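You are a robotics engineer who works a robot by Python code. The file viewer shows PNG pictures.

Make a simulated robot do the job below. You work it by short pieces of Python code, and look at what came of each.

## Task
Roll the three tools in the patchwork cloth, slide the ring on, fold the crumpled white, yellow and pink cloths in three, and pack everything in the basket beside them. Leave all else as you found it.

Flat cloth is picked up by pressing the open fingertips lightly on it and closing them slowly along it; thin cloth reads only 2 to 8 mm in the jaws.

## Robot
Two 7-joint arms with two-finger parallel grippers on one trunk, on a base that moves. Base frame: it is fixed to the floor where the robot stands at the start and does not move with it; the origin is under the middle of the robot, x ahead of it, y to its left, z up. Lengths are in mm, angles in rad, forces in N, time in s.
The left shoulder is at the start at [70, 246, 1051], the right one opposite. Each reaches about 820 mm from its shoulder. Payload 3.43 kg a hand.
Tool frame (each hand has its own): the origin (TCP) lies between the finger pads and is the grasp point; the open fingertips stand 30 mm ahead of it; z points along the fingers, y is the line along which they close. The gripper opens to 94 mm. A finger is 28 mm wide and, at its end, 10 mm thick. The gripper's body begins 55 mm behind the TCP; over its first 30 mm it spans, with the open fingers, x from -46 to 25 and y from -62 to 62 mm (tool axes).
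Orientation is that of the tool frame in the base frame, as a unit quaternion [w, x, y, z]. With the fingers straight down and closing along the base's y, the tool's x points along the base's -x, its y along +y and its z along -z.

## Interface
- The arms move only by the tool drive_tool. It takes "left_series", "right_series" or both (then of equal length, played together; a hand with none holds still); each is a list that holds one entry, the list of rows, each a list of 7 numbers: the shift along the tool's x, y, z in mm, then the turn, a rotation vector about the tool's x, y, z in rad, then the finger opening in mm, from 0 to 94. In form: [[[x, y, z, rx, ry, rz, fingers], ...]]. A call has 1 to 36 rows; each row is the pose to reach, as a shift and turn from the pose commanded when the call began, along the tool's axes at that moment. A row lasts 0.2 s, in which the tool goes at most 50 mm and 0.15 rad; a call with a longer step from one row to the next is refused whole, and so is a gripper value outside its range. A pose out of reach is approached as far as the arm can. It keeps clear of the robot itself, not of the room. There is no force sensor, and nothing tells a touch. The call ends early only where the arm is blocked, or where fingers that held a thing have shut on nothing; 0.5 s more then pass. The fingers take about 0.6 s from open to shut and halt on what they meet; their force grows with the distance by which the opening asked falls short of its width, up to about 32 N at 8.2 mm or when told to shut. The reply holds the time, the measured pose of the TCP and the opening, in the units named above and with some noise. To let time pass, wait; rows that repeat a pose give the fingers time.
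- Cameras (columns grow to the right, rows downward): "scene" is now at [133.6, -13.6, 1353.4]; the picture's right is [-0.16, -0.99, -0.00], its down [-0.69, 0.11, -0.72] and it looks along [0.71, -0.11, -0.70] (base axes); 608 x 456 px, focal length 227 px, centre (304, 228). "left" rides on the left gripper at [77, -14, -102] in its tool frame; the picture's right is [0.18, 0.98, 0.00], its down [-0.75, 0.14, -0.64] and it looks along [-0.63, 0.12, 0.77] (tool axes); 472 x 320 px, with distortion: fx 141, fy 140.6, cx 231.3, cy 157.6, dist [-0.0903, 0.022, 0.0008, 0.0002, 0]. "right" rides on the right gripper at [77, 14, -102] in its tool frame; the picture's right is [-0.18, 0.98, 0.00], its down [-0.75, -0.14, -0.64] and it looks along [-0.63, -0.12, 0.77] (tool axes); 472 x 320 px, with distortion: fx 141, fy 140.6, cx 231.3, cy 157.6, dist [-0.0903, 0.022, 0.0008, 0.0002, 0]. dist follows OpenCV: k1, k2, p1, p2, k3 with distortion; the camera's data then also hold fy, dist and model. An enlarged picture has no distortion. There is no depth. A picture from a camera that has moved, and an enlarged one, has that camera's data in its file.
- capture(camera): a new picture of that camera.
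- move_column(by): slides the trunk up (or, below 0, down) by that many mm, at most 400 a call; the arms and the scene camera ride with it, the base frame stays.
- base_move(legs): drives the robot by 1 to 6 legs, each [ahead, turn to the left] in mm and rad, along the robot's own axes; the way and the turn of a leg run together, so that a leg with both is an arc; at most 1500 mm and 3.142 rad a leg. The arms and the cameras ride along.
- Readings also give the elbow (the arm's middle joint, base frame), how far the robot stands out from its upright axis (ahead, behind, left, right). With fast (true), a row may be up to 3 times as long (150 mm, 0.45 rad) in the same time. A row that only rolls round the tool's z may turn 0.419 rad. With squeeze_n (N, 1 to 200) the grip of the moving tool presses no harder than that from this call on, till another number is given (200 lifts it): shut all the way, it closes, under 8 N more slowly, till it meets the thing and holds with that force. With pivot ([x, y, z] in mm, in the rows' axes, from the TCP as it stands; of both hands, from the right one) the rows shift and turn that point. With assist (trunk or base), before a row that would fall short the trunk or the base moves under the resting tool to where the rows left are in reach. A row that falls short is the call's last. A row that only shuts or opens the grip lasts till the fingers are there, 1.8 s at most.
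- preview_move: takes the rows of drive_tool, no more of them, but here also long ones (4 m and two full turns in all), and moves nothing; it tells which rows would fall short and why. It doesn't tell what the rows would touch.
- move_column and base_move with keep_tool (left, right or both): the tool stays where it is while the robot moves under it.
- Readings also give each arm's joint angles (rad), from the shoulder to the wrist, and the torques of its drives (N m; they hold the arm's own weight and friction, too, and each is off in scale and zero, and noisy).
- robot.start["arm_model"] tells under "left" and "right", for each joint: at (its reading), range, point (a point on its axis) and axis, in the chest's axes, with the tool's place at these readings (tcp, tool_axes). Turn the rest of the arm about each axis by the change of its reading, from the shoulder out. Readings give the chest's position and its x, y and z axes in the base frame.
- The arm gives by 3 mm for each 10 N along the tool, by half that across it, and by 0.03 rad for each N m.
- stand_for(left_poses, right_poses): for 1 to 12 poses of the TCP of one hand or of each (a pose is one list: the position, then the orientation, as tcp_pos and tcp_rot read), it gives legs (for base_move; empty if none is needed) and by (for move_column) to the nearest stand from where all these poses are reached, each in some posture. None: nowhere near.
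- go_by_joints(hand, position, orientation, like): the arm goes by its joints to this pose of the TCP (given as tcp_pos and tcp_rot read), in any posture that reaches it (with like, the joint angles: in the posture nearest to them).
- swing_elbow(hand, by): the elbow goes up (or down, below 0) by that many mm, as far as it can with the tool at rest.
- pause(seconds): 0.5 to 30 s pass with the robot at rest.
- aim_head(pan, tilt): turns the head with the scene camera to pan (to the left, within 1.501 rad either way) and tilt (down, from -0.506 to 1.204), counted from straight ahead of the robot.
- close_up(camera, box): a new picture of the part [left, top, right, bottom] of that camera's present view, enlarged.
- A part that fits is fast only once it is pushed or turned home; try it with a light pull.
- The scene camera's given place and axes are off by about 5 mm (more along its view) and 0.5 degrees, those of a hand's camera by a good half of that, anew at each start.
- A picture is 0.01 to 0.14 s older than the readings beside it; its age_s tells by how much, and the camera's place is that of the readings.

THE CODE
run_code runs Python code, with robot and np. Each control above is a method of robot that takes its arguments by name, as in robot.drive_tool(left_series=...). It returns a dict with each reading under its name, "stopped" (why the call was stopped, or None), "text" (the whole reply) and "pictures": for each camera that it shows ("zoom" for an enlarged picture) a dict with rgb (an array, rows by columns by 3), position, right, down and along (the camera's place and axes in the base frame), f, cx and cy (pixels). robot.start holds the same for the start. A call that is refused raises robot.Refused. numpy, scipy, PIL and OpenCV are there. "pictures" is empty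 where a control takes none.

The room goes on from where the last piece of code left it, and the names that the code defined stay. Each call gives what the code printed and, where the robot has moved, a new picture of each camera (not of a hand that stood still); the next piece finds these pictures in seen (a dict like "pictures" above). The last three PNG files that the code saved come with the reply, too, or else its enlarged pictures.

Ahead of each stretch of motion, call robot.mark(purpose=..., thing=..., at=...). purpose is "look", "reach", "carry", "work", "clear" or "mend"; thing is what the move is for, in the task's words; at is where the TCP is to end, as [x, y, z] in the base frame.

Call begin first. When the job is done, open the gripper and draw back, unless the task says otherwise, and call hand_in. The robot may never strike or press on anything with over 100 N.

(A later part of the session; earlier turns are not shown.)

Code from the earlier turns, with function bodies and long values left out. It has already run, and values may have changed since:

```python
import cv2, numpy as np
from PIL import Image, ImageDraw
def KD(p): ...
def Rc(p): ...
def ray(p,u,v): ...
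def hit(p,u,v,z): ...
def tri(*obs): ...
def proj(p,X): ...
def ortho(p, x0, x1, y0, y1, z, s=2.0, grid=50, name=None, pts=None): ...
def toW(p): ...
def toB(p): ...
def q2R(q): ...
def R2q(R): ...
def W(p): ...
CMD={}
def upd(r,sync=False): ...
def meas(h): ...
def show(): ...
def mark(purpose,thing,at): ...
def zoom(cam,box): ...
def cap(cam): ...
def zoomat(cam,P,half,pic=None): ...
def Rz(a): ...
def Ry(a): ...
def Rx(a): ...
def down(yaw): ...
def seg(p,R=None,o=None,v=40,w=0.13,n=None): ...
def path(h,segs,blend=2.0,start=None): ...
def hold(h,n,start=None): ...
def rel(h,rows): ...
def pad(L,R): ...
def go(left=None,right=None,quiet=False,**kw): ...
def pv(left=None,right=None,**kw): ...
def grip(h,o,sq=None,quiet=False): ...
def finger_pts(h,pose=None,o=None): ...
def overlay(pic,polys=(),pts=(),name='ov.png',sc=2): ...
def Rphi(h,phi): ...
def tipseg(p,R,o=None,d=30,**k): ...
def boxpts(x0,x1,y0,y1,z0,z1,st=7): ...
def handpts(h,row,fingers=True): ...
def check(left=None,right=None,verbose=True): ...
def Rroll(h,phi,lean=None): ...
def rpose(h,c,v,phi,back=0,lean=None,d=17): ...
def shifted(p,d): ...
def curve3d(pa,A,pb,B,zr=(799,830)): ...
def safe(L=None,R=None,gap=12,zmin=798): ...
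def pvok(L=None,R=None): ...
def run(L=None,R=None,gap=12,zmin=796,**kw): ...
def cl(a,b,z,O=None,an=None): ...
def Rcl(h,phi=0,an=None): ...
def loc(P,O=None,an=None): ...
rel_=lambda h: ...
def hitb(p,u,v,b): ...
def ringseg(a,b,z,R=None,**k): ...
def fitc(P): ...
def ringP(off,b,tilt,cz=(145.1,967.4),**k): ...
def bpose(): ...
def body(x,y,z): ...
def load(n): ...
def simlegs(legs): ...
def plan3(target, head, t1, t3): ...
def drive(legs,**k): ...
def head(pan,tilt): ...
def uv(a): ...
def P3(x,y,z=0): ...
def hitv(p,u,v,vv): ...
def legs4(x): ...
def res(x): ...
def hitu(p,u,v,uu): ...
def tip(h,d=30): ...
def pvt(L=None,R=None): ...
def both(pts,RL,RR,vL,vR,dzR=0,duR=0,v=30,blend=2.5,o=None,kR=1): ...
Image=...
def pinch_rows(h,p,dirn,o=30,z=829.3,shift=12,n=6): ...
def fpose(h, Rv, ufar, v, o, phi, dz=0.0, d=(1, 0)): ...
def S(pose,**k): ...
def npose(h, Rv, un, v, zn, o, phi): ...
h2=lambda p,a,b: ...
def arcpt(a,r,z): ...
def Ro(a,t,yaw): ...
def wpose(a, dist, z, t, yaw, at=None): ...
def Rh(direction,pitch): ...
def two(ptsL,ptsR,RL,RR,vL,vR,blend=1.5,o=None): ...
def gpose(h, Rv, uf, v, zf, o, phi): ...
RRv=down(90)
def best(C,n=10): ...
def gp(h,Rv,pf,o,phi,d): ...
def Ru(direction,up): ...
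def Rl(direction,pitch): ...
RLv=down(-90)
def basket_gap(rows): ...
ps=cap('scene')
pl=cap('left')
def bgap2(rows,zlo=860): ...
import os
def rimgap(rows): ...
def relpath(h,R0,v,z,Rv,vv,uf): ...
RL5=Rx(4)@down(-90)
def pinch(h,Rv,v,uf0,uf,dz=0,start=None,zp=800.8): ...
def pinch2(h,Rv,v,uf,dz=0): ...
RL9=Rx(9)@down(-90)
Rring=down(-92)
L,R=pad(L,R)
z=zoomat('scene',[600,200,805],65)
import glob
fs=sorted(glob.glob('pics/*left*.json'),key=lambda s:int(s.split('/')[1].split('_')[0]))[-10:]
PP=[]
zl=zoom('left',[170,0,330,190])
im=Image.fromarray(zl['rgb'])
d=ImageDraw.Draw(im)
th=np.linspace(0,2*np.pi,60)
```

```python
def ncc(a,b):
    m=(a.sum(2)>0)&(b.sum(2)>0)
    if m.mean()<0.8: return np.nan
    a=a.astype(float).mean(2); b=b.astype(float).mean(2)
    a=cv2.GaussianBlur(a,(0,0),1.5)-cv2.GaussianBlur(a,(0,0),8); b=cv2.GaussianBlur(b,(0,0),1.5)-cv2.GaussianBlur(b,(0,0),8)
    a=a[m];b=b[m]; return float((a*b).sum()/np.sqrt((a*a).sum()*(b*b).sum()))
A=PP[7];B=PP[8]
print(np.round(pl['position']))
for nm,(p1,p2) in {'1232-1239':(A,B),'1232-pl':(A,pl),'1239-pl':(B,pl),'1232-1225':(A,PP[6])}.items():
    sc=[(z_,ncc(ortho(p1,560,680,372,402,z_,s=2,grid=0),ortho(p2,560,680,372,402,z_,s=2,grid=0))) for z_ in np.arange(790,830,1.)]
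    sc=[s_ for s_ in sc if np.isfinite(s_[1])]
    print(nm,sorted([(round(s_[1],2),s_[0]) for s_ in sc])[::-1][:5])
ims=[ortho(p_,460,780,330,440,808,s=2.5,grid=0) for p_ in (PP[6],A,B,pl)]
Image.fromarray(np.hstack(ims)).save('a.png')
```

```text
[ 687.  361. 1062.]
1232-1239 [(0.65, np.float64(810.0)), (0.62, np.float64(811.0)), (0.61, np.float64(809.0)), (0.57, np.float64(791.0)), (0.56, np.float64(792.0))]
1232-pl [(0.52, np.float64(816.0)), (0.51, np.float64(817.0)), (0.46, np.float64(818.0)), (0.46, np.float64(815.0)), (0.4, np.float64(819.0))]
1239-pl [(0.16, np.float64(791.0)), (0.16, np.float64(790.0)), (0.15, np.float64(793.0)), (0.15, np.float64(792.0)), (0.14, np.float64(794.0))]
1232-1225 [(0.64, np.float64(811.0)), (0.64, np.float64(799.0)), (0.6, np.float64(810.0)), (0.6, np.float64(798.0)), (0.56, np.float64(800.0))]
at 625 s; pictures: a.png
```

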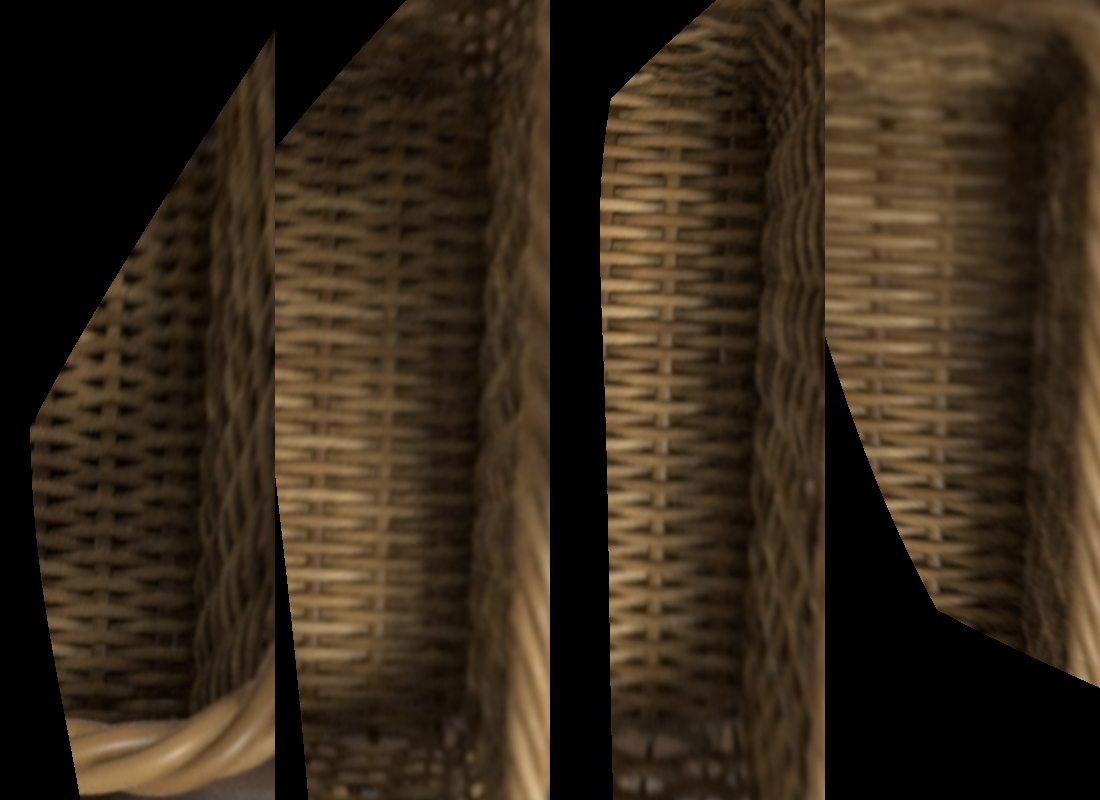

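```python
fr=sorted(glob.glob('pics/*right*.json'),key=lambda s:int(s.split('/')[1].split('_')[0]))[-6:]
for f in fr: print(f,np.round(load(f[5:-5])['position']))
pb=load('1225_left')
a=ortho([pb],-250,700,-350,750,100,s=0.6,grid=100,name='a.png')
b=ortho([ps],-250,700,-350,750,100,s=0.6,grid=100,name='b.png')
Image.fromarray(np.hstack([np.array(Image.open('a.png')),np.array(Image.open('b.png'))])).save('o.png'); os.remove('a.png'); os.remove('b.png')
def reach(bu,bv,hd,cz,h,tp,R):
    sh=np.array([bu,bv,cz])+Rz(hd)@np.array([70,246 if h=='left' else -246,0.])
    w=np.array(tp,float)-220*R[:,2]
    return np.linalg.norm(w-sh)
T={'pinkL':('left',(567,300,802),RL5),'pinkR':('right',(567,85,802),RRv),'yelL':('left',(578,15,802),RLv),'yelR':('right',(578,-200,802),RRv),
   'whL':('left',(762,30,802),Ry(-10)@RLv),'whR':('right',(762,-190,802),Ry(-10)@RRv),
   'pl1L':('left',(635,640,945),RLv),'pl1R':('right',(630,418,945),RRv),'pl2L':('left',(510,640,825),RLv),'pl2R':('right',(505,418,825),RRv)}
for bu,bv,hd in [(107,179,1.7),(107,179,15),(200,179,2),(200,182,10),(230,185,8),(250,185,5),(250,185,8),(270,185,4),(200,182,-10)]:
    print((bu,bv,hd),{k:int(reach(bu,bv,hd,1166,*t)) for k,t in T.items()})
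```

```text
pics/1221_right.json [468.   9. 936.]
pics/1223_right.json [468.   9. 936.]
pics/1225_right.json [468.   9. 936.]
pics/1232_right.json [ 571.    8. 1000.]
pics/1239_right.json [674.   5. 944.]
pics/1246_right.json [ 557.  -38. 1026.]
(107, 179, 1.7) {'pinkL': 446, 'pinkR': 435, 'yelL': 597, 'yelR': 440, 'whL': 697, 'whR': 573, 'pl1L': 511, 'pl1R': 657, 'pl2L': 419, 'pl2R': 592}
(107, 179, 15) {'pinkL': 501, 'pinkR': 380, 'yelL': 644, 'yelR': 401, 'whL': 749, 'whR': 528, 'pl1L': 562, 'pl1R': 603, 'pl2L': 464, 'pl2R': 544}
(200, 179, 2) {'pinkL': 366, 'pinkR': 355, 'yelL': 539, 'yelR': 358, 'whL': 627, 'whR': 485, 'pl1L': 429, 'pl1R': 596, 'pl2L': 348, 'pl2R': 546}
(200, 182, 10) {'pinkL': 400, 'pinkR': 321, 'yelL': 567, 'yelR': 338, 'whL': 659, 'whR': 460, 'pl1L': 456, 'pl1R': 564, 'pl2L': 369, 'pl2R': 518}
(230, 185, 8) {'pinkL': 368, 'pinkR': 305, 'yelL': 545, 'yelR': 321, 'whL': 631, 'whR': 440, 'pl1L': 421, 'pl1R': 553, 'pl2L': 339, 'pl2R': 511}
(250, 185, 5) {'pinkL': 340, 'pinkR': 301, 'yelL': 525, 'yelR': 313, 'whL': 606, 'whR': 431, 'pl1L': 393, 'pl1R': 553, 'pl2L': 317, 'pl2R': 514}
(250, 185, 8) {'pinkL': 352, 'pinkR': 290, 'yelL': 534, 'yelR': 306, 'whL': 617, 'whR': 422, 'pl1L': 403, 'pl1R': 542, 'pl2L': 325, 'pl2R': 505}
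(270, 185, 4) {'pinkL': 321, 'pinkR': 290, 'yelL': 512, 'yelR': 300, 'whL': 588, 'whR': 417, 'pl1L': 373, 'pl1R': 546, 'pl2L': 302, 'pl2R': 510}
(200, 182, -10) {'pinkL': 319, 'pinkR': 402, 'yelL': 499, 'yelR': 400, 'whL': 581, 'whR': 532, 'pl1L': 395, 'pl1R': 635, 'pl2L': 325, 'pl2R': 576}
at 625 s; pictures: o.png
```

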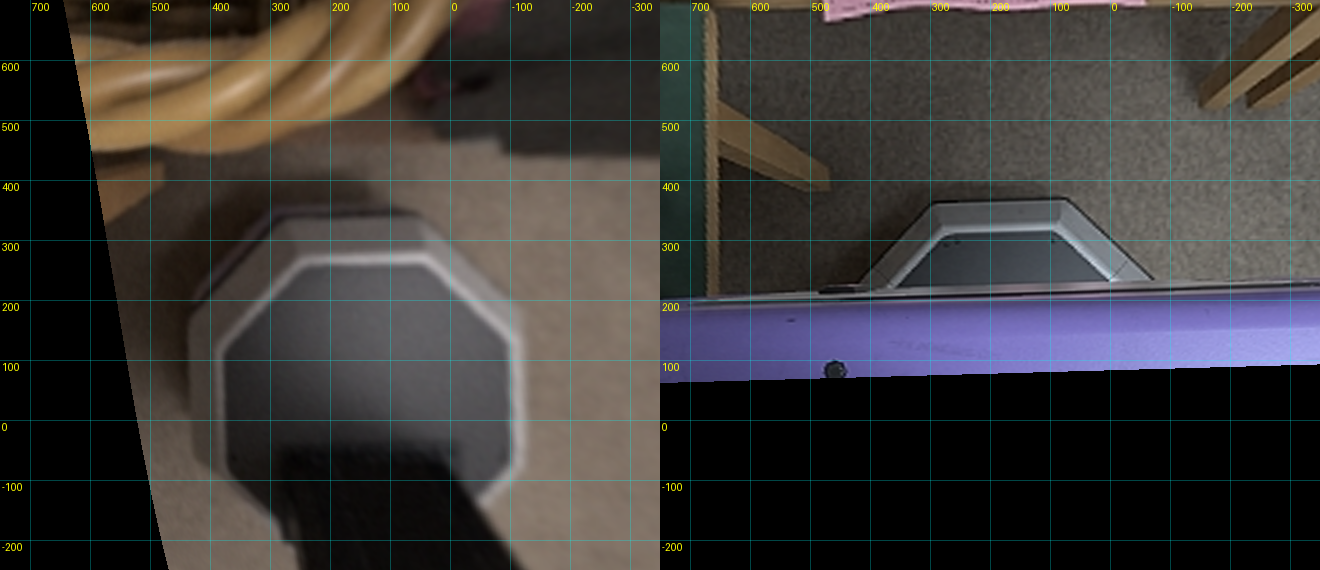

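```python
L=path('left',[seg([729.5,200,880],Rring,70,n=2),seg([729.5,200,846],Rring,69,n=3)],blend=1.0)
L=L+[(L[-1][0],L[-1][1],o_) for o_ in (62.,56.,50.,44.,44.,44.)]
mark('reach','roll (by its ring)',L[-1][0])
r=run(L,None,squeeze_n=25)
zl=zoom('left',[130,0,350,200]); Image.fromarray(zl['rgb']).resize((zl['rgb'].shape[1]*2,zl['rgb'].shape[0]*2),Image.LANCZOS).save('a.png')
```

```text
rows 12 min gap 111 @0 lowest L 816 R 895
NOTE ["left joints allow a turn about the tool's z of: [2.443, -3.665]"]
t 628.2 stopped None base [107.  179.4] 1.7 chest z 1166.1
left [730.2 198.5 845.8] err [ 0.7 -1.5 -0.2] aerr 0.011 open 54.1 q [1.5, -0.17, 0.99, 0.52, -0.68, -1.46, -0.58] elb [ 449.  360. 1131.]
right [570.9  39.8 925. ] err [ 0.9 -0.2  0. ] aerr 0.005 open 42.1 q [1.31, 0.81, 1.72, 1.93, -1.13, -1.94, 0.18] elb [ 401. -250. 1113.]
at 628 s; pictures: scene, left, a.png
```

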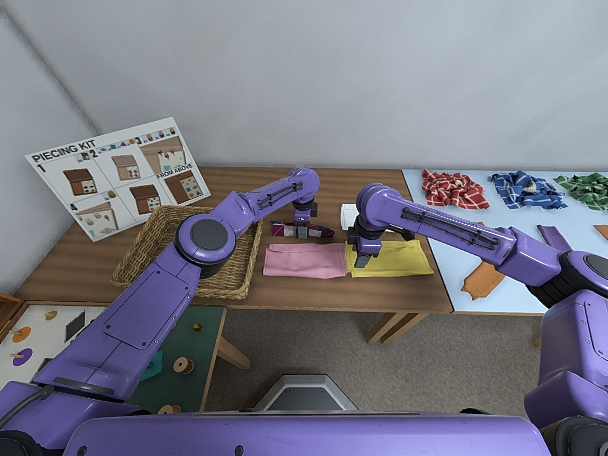

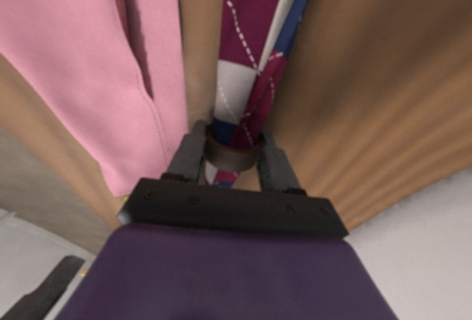

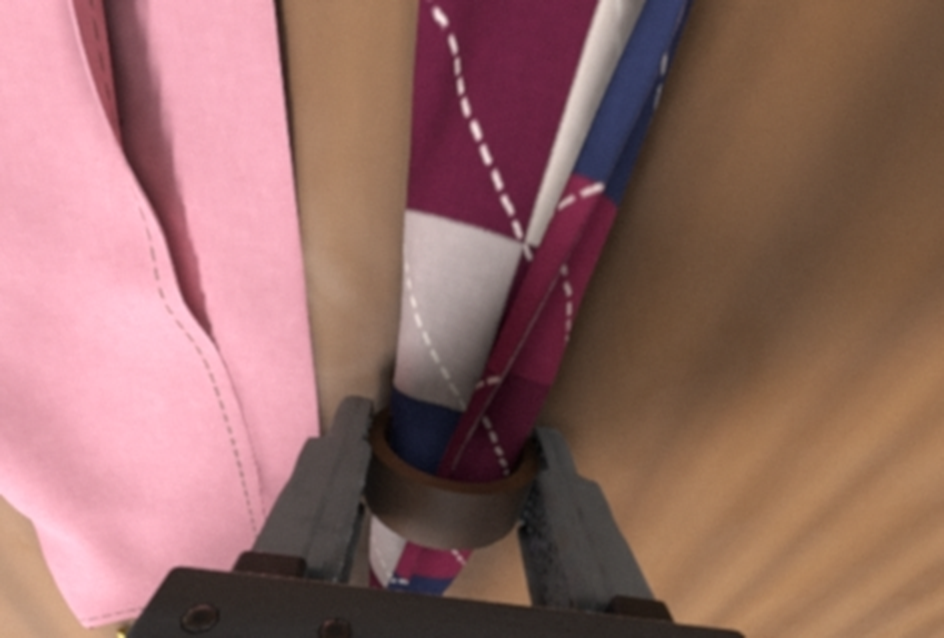

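```python
L=path('left',[seg([729.5,199,853],Rring,44,n=2),seg([729.5,197,882],Rring,44,n=3)],blend=1.0)
mark('carry','roll',[690,528,857])
r=run(L,None,squeeze_n=25)
z=zoomat('scene',[735,200,860],45); Image.fromarray(z['rgb']).resize((1216,912),Image.LANCZOS).save('a.png')
zr=zoomat('right',[730,130,860],45); Image.fromarray(zr['rgb']).resize((zr['rgb'].shape[1]*2,zr['rgb'].shape[0]*2),Image.LANCZOS).save('b.png')
```

```text
rows 6 min gap 109 @5 lowest L 818 R 895
NOTE ["left joints allow a turn about the tool's z of: [2.618, -3.665]"]
t 629.9 stopped None base [107.  179.4] 1.7 chest z 1165.2
left [729.9 195.9 881.5] err [ 0.4 -1.1 -0.5] aerr 0.012 open 54.1 q [1.58, -0.13, 1.05, 0.62, -0.69, -1.52, -0.52] elb [ 454.  372. 1154.]
right [570.8  39.7 925. ] err [ 0.8 -0.3  0. ] aerr 0.005 open 42.1 q [1.31, 0.81, 1.72, 1.93, -1.12, -1.94, 0.18] elb [ 401. -250. 1112.]
at 630 s; pictures: scene, left, a.png, b.png
```

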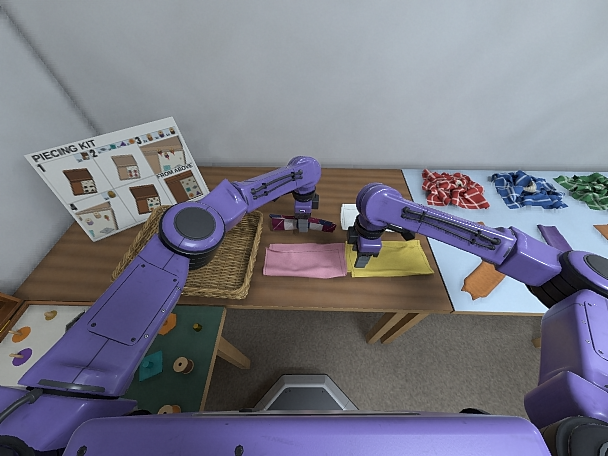

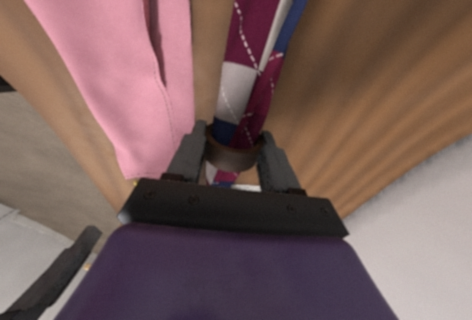

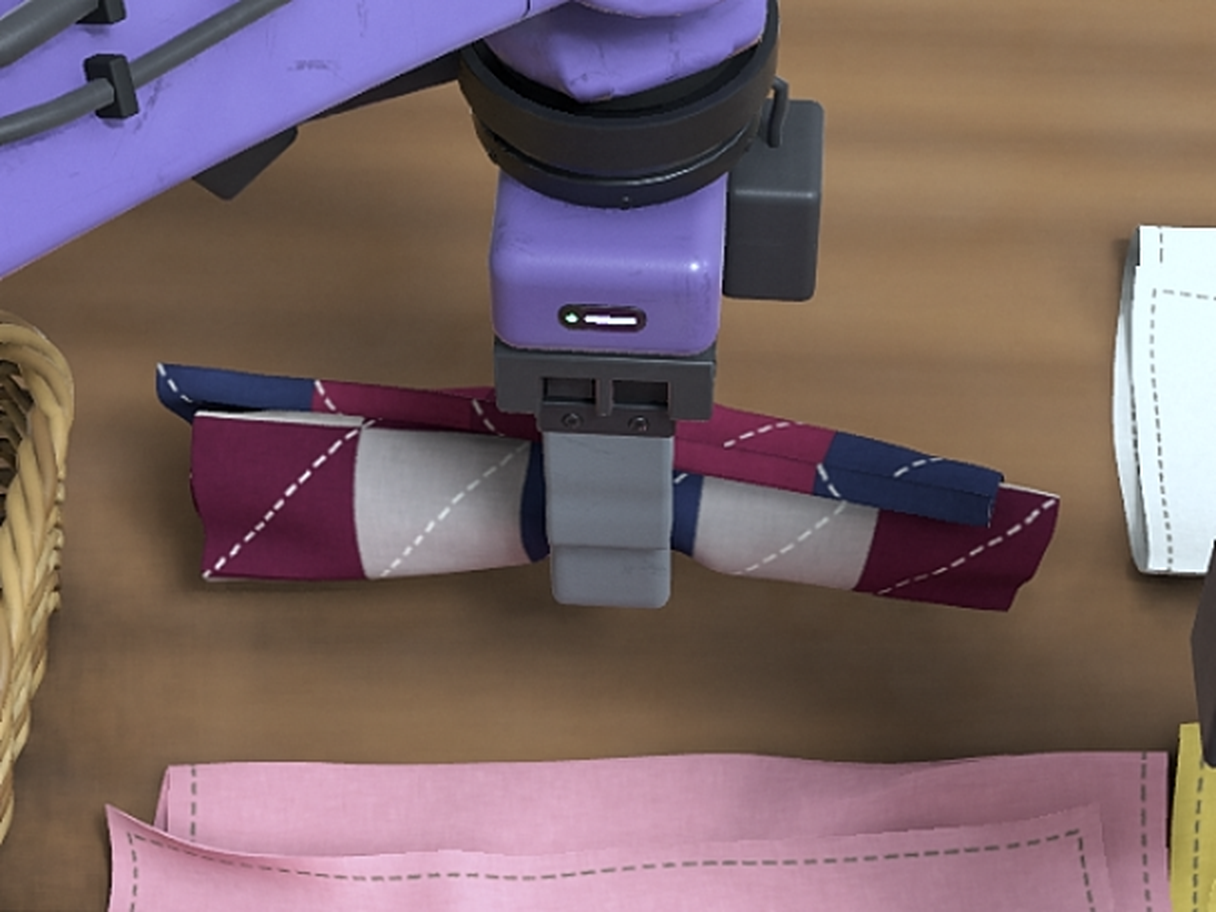

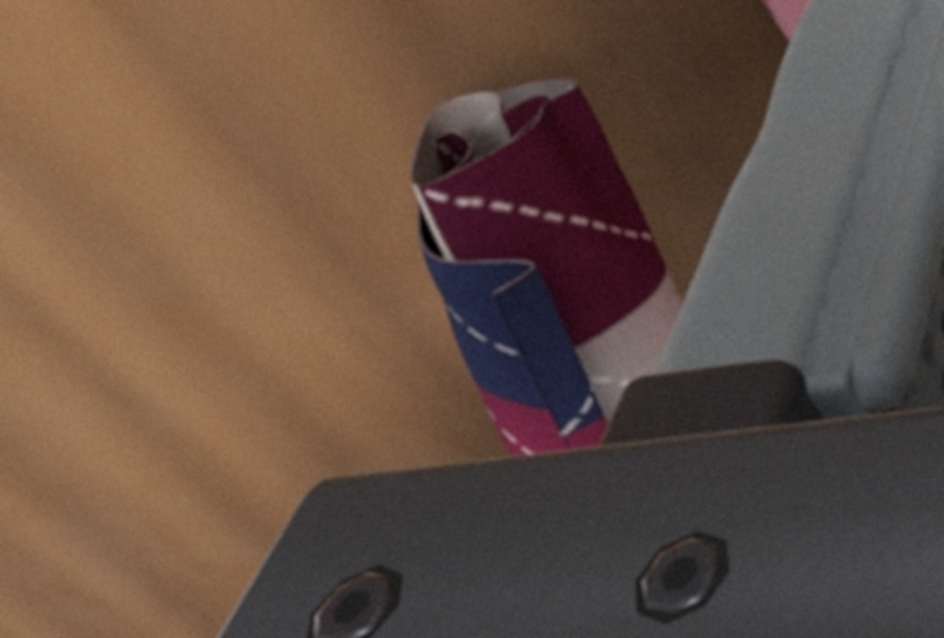

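```python
L=path('left',[seg([729,196,950],Rring,44,v=22),seg([724,235,972],Rring,44,v=22),seg([696,490,972],Rring,44,v=32),seg([689,527,948],Rring,44,v=22),seg([688,528,885],Rring,44,v=18)],blend=2.5)
print(len(L)); 
for r_ in L: 
    if r_[0][1]+122>325 and r_[0][1]-115<352 and r_[0][2]<958: print('low',r_[0].round())
mark('carry','roll',[688,528,857])
r=run(L,None,squeeze_n=25)
z=zoomat('scene',[650,530,840],60); Image.fromarray(z['rgb']).resize((1216,912),Image.LANCZOS).save('a.png')
pl2=cap('left'); Image.fromarray(pl2['rgb']).resize((1180,800),Image.LANCZOS).save('b.png')
```

```text
22
low [727. 208. 954.]
rows 22 min gap 108 @2 lowest L 855 R 895
NOTE ["left joints allow a turn about the tool's z of: [2.269, -4.712]"]
t 634.8 stopped None base [107.  179.4] 1.7 chest z 1165.4
left [690.1 527.7 882.3] err [ 2.1 -0.3 -2.7] aerr 0.011 open 54.1 q [1.76, 0.77, 0.98, 1.27, -0.89, -1.38, -0.84] elb [ 387.  616. 1192.]
right [570.8  40.  925. ] err [ 0.8 -0.   0. ] aerr 0.005 open 42.1 q [1.31, 0.81, 1.72, 1.93, -1.12, -1.94, 0.18] elb [ 401. -250. 1112.]
at 635 s; pictures: scene, left, a.png, b.png
```

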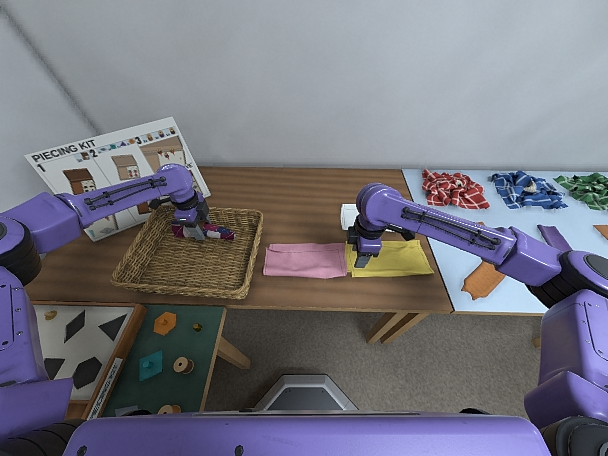

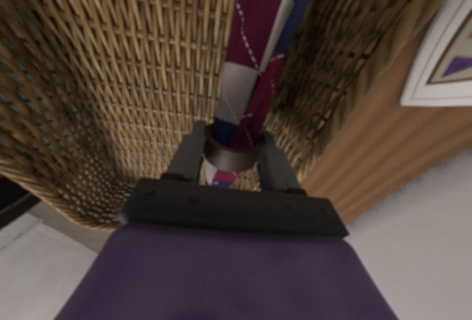

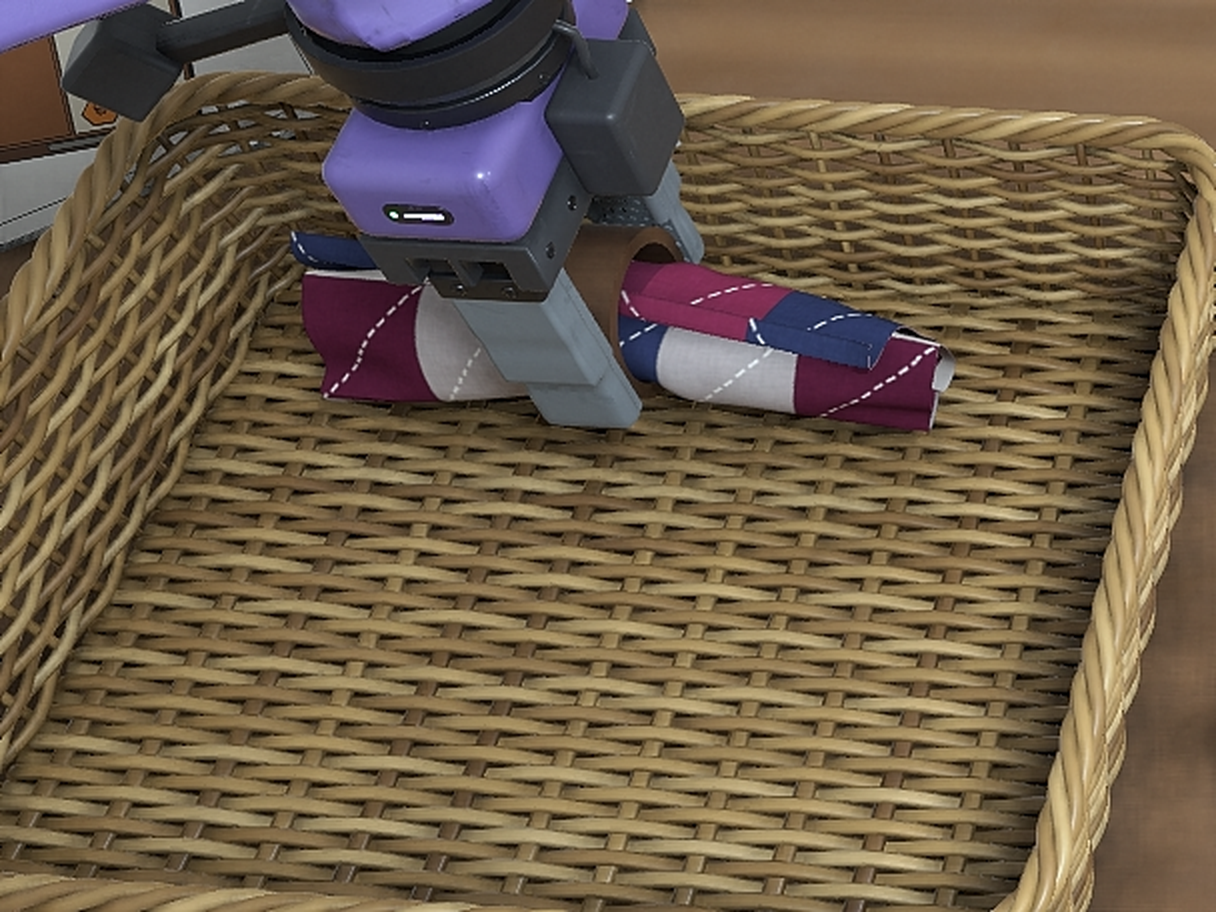

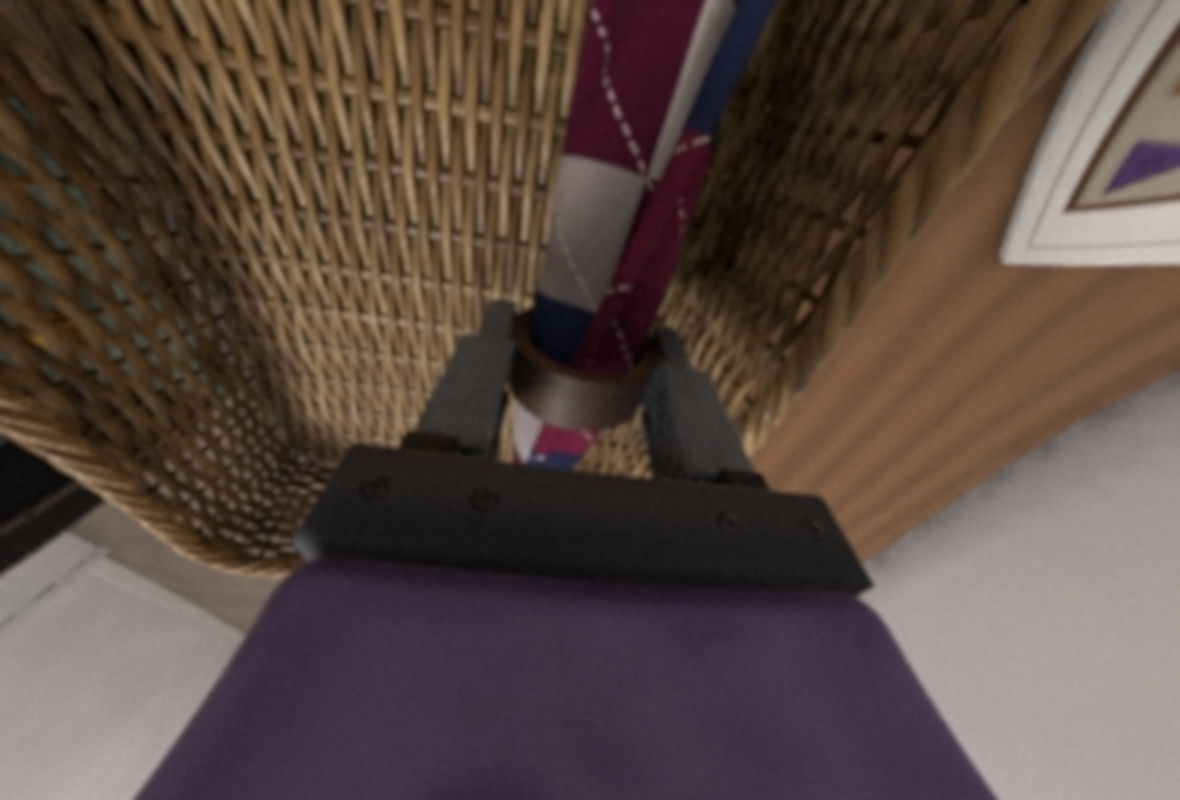

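```python
L=path('left',[seg([690,528,864],Rring,44,n=2),seg([690,528,857.5],Rring,44,n=2)],blend=0.8)
mark('carry','roll',L[-1][0])
r=run(L,None,squeeze_n=25)
pl3=cap('left')
sc=[(z_,ncc(ortho(pl2,560,650,500,600,z_,s=2,grid=0),ortho(pl3,560,650,500,600,z_,s=2,grid=0))) for z_ in np.arange(795,830,1.)]
print(sorted([(round(s_[1],2),s_[0]) for s_ in sc if np.isfinite(s_[1])])[::-1][:5])
z=zoomat('scene',[690,530,830],40); Image.fromarray(z['rgb']).resize((1216,912),Image.LANCZOS).save('a.png')
```

```text
rows 5 min gap 391 @0 lowest L 828 R 895
NOTE ["left joints allow a turn about the tool's z of: [2.269, -4.712]"]
t 636.1 stopped None base [107.  179.4] 1.7 chest z 1165.4
left [692.8 527.1 855.4] err [ 2.8 -0.9 -2.1] aerr 0.011 open 54.1 q [1.7, 0.74, 0.97, 1.22, -0.91, -1.32, -0.88] elb [ 394.  609. 1180.]
right [570.9  40.  925. ] err [ 0.9 -0.   0. ] aerr 0.005 open 42.1 q [1.31, 0.81, 1.72, 1.93, -1.12, -1.94, 0.18] elb [ 401. -250. 1112.]
[(0.95, np.float64(810.0)), (0.95, np.float64(809.0)), (0.95, np.float64(808.0)), (0.95, np.float64(807.0)), (0.94, np.float64(811.0))]
at 636 s; pictures: scene, left, a.png
```

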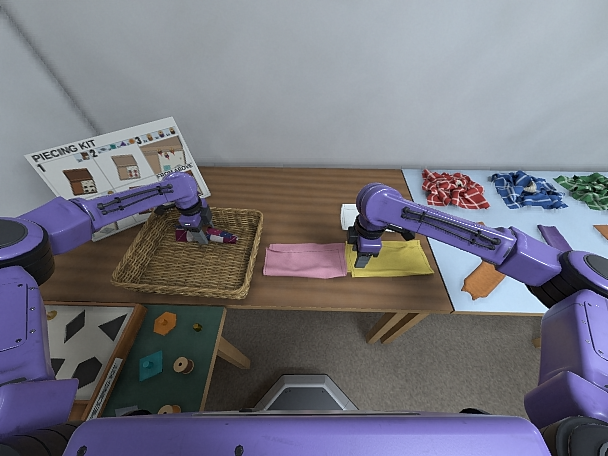

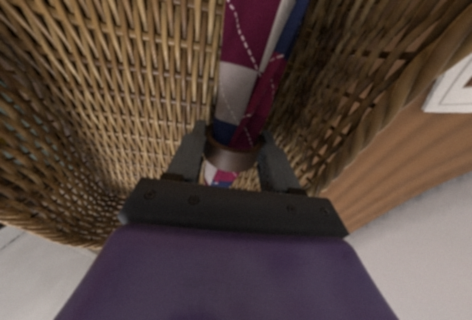

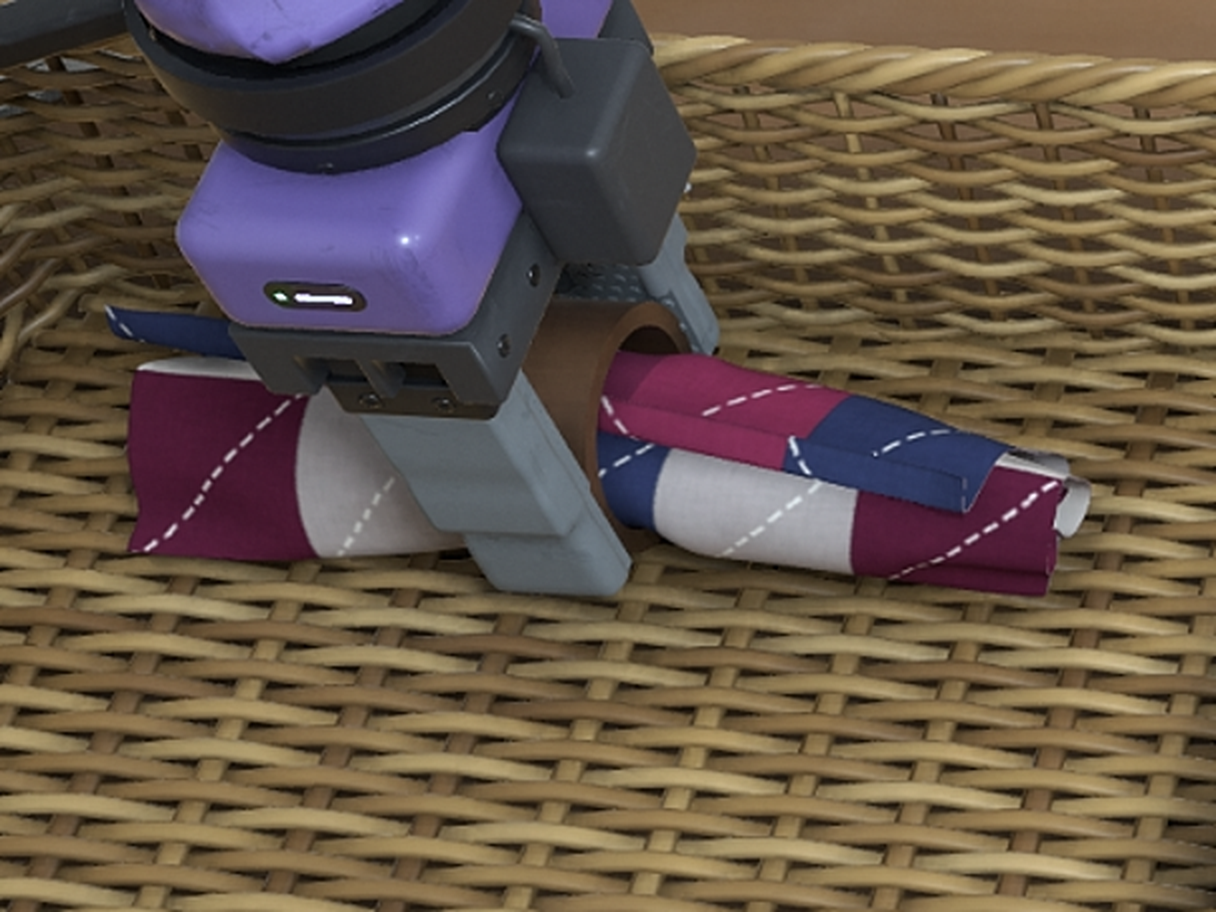

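```python
def emu(rows,bu,bv,hd,dz=0):
    p0,a0=bpose(); Q=Rz(a0-hd); out=[]
    for p,R,o in rows:
        q=Q@(np.array(p)-[bu,bv,0])+[p0[0],p0[1],0]; q[2]-=dz
        out.append((q,Q@R,o))
    return out
def tp(p,R,o=0): return (np.array(p,float)-30*R[:,2],R,o)
seqs={'pink':([tp((567,295,900),RL5),tp((567,295,802),RL5),tp((567,295,1050),RL5),tp((635,635,1050),RLv),tp((635,635,945),RLv),tp((520,635,825),RLv),tp((500,635,825),RLv)],
              [tp((567,85,900),RRv),tp((567,85,802),RRv),tp((567,85,1050),RRv),tp((630,420,1050),RRv),tp((630,420,945),RRv),tp((515,420,825),RRv),tp((495,420,825),RRv)]),
      'yellow':([tp((578,15,900),RLv),tp((578,15,802),RLv),tp((578,15,1050),RLv)],[tp((578,-200,900),RRv),tp((578,-200,802),RRv),tp((578,-200,1050),RRv)]),
      'white':([tp((762,30,900),Ry(-10)@RLv),tp((762,30,802),Ry(-10)@RLv),tp((762,30,960),Ry(-10)@RLv)],[tp((762,-190,900),Ry(-10)@RRv),tp((762,-190,802),Ry(-10)@RRv),tp((762,-190,960),Ry(-10)@RRv)])}
for B_ in [(240,185,4,0),(262,186,3.5,0)]:
    for k,(l_,r_) in seqs.items():
        print(B_,k,pvt(emu(l_,*B_),emu(r_,*B_)))
```

```text
(240, 185, 4, 0) pink every row is in reach
(240, 185, 4, 0) yellow every row is in reach
(240, 185, 4, 0) white left hand would fall short: row 2 (row 2: the arm would meet the robot's body; short by 34.0 mm and 0.0 rad; no clear posture reaches the last pose from here; it does with the base 200.0 mm ahead and 0.0 to the left; with assist the robot looks for a place from which the rows are in reach)
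(262, 186, 3.5, 0) pink right hand would fall short: row 7 (row 7: the arm would meet the robot's body; short by 19.0 mm and 0.0 rad; the last pose is in reach with the trunk moved by -50.0 mm; with assist the robot looks for a place from which the rows are in reach)
(262, 186, 3.5, 0) yellow every row is in reach
(262, 186, 3.5, 0) white every row is in reach
at 636 s; pictures: scene
```

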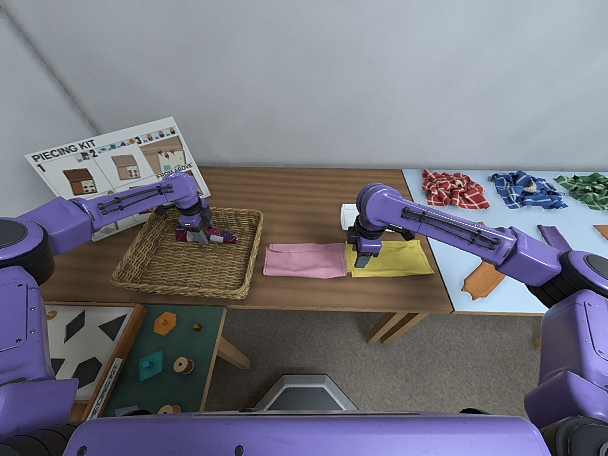

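```python
for B_ in [(250,185,4,-50),(262,186,3.5,-50),(240,185,3,-70),(240,185,7,-50),(225,185,8,-30),(250,185,4,-90)]:
    for k,(l_,r_) in seqs.items():
        print(B_,k,pvt(emu(l_,*B_),emu(r_,*B_))[:170])
```

```text
(250, 185, 4, -50) pink right hand would fall short: row 4 (row 4: the arm would meet the robot's body; short by 3.0 mm and 0.0 rad; another posture of the arm reaches the last pose; with assist
(250, 185, 4, -50) yellow every row is in reach
(250, 185, 4, -50) white every row is in reach
(262, 186, 3.5, -50) pink right hand would fall short: row 4 (row 4: the arm would meet the robot's body; short by 3.0 mm and 0.0 rad; another posture of the arm reaches the last pose; with assist
(262, 186, 3.5, -50) yellow every row is in reach
(262, 186, 3.5, -50) white every row is in reach
(240, 185, 3, -70) pink right hand would fall short: row 4, 5 (row 4: the arm would meet the robot's body; short by 16.0 mm and 0.0 rad; another posture of the arm reaches the last pose; with as
(240, 185, 3, -70) yellow every row is in reach
(240, 185, 3, -70) white every row is in reach
(240, 185, 7, -50) pink every row is in reach
(240, 185, 7, -50) yellow every row is in reach
(240, 185, 7, -50) white left hand would fall short: row 1, 2, 3 (row 1: the arm would meet the robot's body; short by 24.0 mm and 0.0 rad; no clear posture reaches the last pose from here; it do
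(225, 185, 8, -30) pink every row is in reach
(225, 185, 8, -30) yellow every row is in reach
(225, 185, 8, -30) white left hand would fall short: row 1, 2, 3 (row 1: joint 2 at its end (1 is at the shoulder); short by 25.0 mm and 0.0 rad; no clear posture reaches the last pose from here;
(250, 185, 4, -90) pink right hand would fall short: row 4, 5 (row 4: the arm would meet the robot's body; short by 14.0 mm and 0.0 rad; another posture of the arm reaches the last pose; with as
(250, 185, 4, -90) yellow every row is in reach
(250, 185, 4, -90) white every row is in reach
at 636 s; pictures: scene
```

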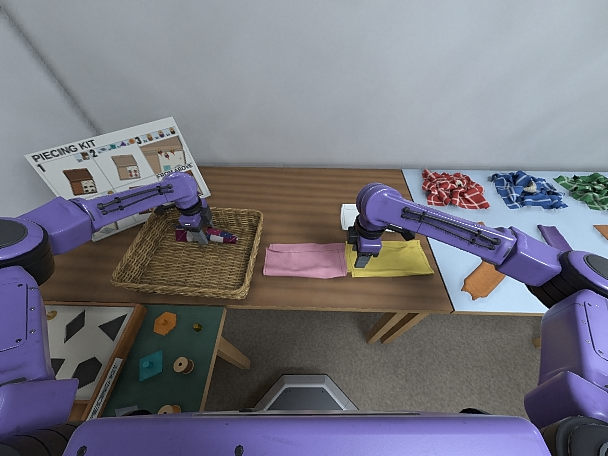

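```python
seqs['margin']=([tp((567,295,900),RL5),tp((567,295,1050),RL5),tp((635,655,1050),RLv),tp((650,655,945),RLv),tp((490,655,825),RLv)],
              [tp((567,85,900),RRv),tp((567,85,1050),RRv),tp((640,440,1050),RRv),tp((650,440,945),RRv),tp((490,440,825),RRv)])
seqs['ymargin']=([tp((578,-5,900),RLv),tp((590,-5,802),RLv),tp((578,-5,1000),RLv)],[tp((578,-220,900),RRv),tp((578,-220,802),RRv),tp((578,-220,1000),RRv)])
seqs['whlean']=([tp((762,30,900),Ry(-10)@Rx(-15)@RLv),tp((762,30,802),Ry(-10)@Rx(-15)@RLv),tp((762,30,960),Ry(-10)@Rx(-15)@RLv)],seqs['white'][1])
for B_ in [(225,185,9,0),(235,185,8,0),(240,186,10,0),(240,186,8,-25)]:
    for k in ('pink','margin','yellow','ymargin','whlean'):
        l_,r_=seqs[k]; print(B_,k,pvt(emu(l_,*B_),emu(r_,*B_))[:130])
```

```text
(225, 185, 9, 0) pink every row is in reach
(225, 185, 9, 0) margin every row is in reach
(225, 185, 9, 0) yellow every row is in reach
(225, 185, 9, 0) ymargin left hand would fall short: row 1, 2, 3 (row 1: joint 2 at its end (1 is at the shoulder); short by 9.0 mm and 0.0 rad; no clear p
(225, 185, 9, 0) whlean every row is in reach
(235, 185, 8, 0) pink every row is in reach
(235, 185, 8, 0) margin every row is in reach
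(235, 185, 8, 0) yellow every row is in reach
(235, 185, 8, 0) ymargin left hand would fall short: row 2, 3 (row 2: the arm would meet the robot's body; short by 92.0 mm and 0.0 rad; the last pose is i
(235, 185, 8, 0) whlean every row is in reach
(240, 186, 10, 0) pink every row is in reach
(240, 186, 10, 0) margin every row is in reach
(240, 186, 10, 0) yellow left hand would fall short: row 2 (row 2: the arm would meet the robot's body; short by 25.0 mm and 0.0 rad; another posture of th
(240, 186, 10, 0) ymargin left hand would fall short: row 1, 2, 3 (row 1: the arm would meet the robot's body; short by 15.0 mm and 0.0 rad; no clear postur
(240, 186, 10, 0) whlean every row is in reach
(240, 186, 8, -25) pink every row is in reach
(240, 186, 8, -25) margin every row is in reach
(240, 186, 8, -25) yellow every row is in reach
(240, 186, 8, -25) ymargin left hand would fall short: row 2, 3 (row 2: the arm would meet the robot's body; short by 97.0 mm and 0.0 rad; the last pose is i
(240, 186, 8, -25) whlean every row is in reach
at 636 s; pictures: scene
```

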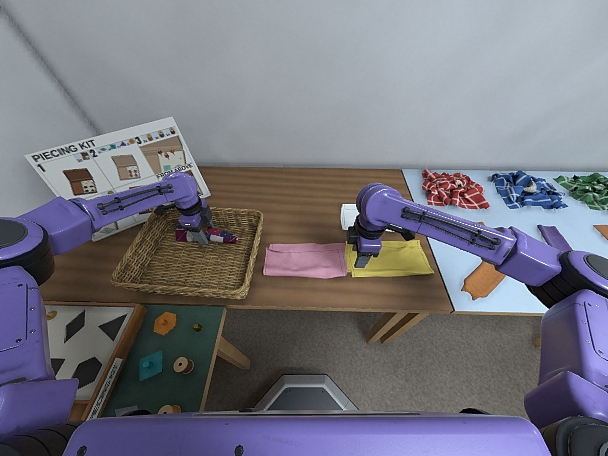

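```python
L=path('left',[seg([690,528,858],Rring,66,n=3),seg([688,528,925],Rring,68,v=25),seg([660,480,955],Rring,60,v=35),tipseg([585,330,922],RL5,46,v=42),tipseg([566,296,895],RL5,46,v=25),S(gpose('left',RL5,586,294,850,46,3),v=22)],blend=1.5)
R=path('right',[S(gpose('right',RRv,588,85,850,46,3),v=18)],blend=1.5)
R=hold('right',len(L)-len(R))+R
print(len(L),len(R),rimgap(L))
mark('clear','roll',L[-1][0])
r=run(L,R)
z=zoomat('scene',[650,530,830],60); Image.fromarray(z['rgb']).resize((1216,912),Image.LANCZOS).save('a.png')
```

```text
18 18 [ 0.  0.  0.  0.  0.  0.  8. 24. 33. 34. 33. 32. 29. 21. 23. 26. 27. 27.]
rows 18 min gap 81 @17 lowest L 828 R 846
NOTE ["left joints allow a turn about the tool's z of: [3.142, -3.84]", "right joints allow a turn about the tool's z of: [2.793, -3.316]"]
t 640.4 stopped None base [107.  179.4] 1.7 chest z 1166.1
left [561.9 292.2 875.6] err [ 0.5  0.2 -3.1] aerr 0.013 open 46.5 q [1.91, 0.45, 0.9, 1.86, -1.14, -1.23, 0.04] elb [ 426.  539. 1240.]
right [564.8  84.4 878.2] err [ 1.3 -0.6  0.1] aerr 0.005 open 45.1 q [1.23, 0.69, 1.66, 1.89, -1.32, -1.84, 0.24] elb [ 416. -220. 1088.]
at 640 s; pictures: scene, right, left, a.png
```

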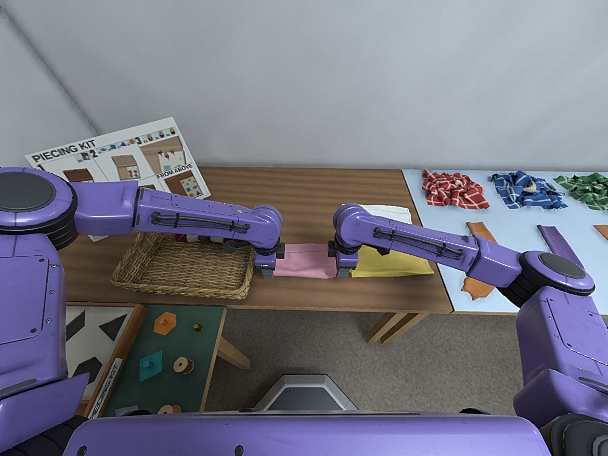

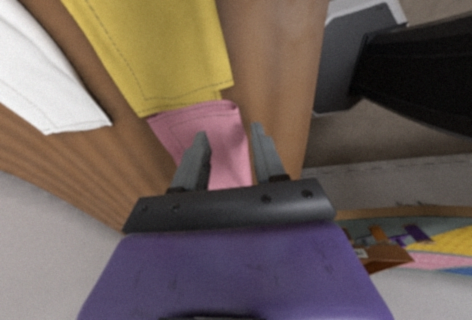

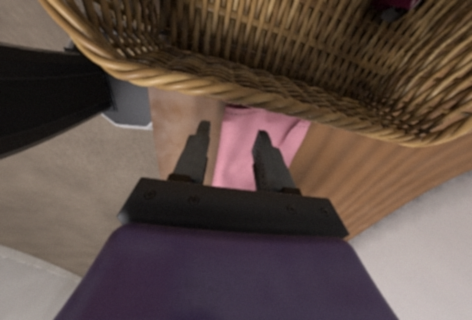

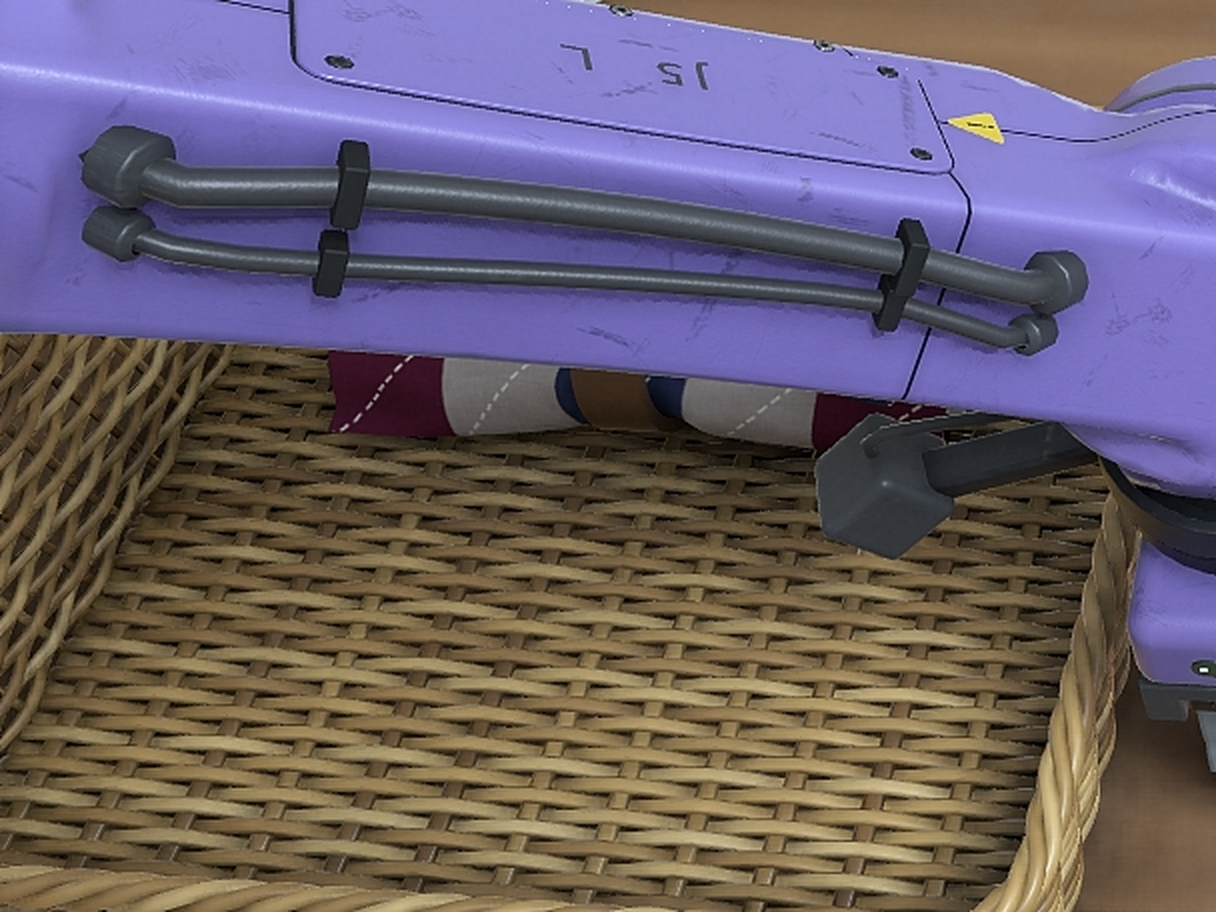

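```python
zl0=zoomat('left',[570,305,808],45); zr0=zoomat('right',[570,70,808],45)
legs=[[121,0.10]]; print(simlegs(legs).round(1))
mark('reach','pink cloth (folded)',CMD['left'][0])
r=drive(legs,keep_tool='both')
print(tip('left'),tip('right'))
zl=zoomat('left',[570,305,808],45); zr=zoomat('right',[570,70,808],45)
Image.fromarray(np.hstack([zl['rgb'],zr['rgb']])).resize((1600,int(1600*zl['rgb'].shape[0]/(2*zl['rgb'].shape[1]))),Image.LANCZOS).save('h.png')
a=ortho(zl,520,630,240,350,808,s=5,grid=10,name='a.png'); b=ortho(zr,520,630,20,130,808,s=5,grid=10,name='b.png')
Image.fromarray(np.hstack([np.array(Image.open('a.png')),np.array(Image.open('b.png'))])).save('o.png'); os.remove('a.png'); os.remove('b.png')
```

```text
[[137.2 180.7   3.1]
 [167.4 182.7   4.6]
 [197.5 185.5   6. ]
 [227.5 189.    7.4]]
t 643.5 stopped None base [224.9 188.9] 7.6 chest z 1166.5
left [560.2 292.4 876.2] err [0. 0. 0.] aerr 0.000 open 46.5 q [1.97, 0.36, 0.91, 2.18, -1.28, -1.19, 0.36] elb [ 513.  552. 1259.]
right [562.   85.8 877.8] err [0. 0. 0.] aerr 0.000 open 45.1 q [1.18, 0.98, 1.58, 2.41, -1.43, -1.84, 0.58] elb [ 524. -247. 1095.]
[562.3 294.3 846.3] [563.6  85.8 847.8]
at 644 s; pictures: scene, h.png, o.png
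```

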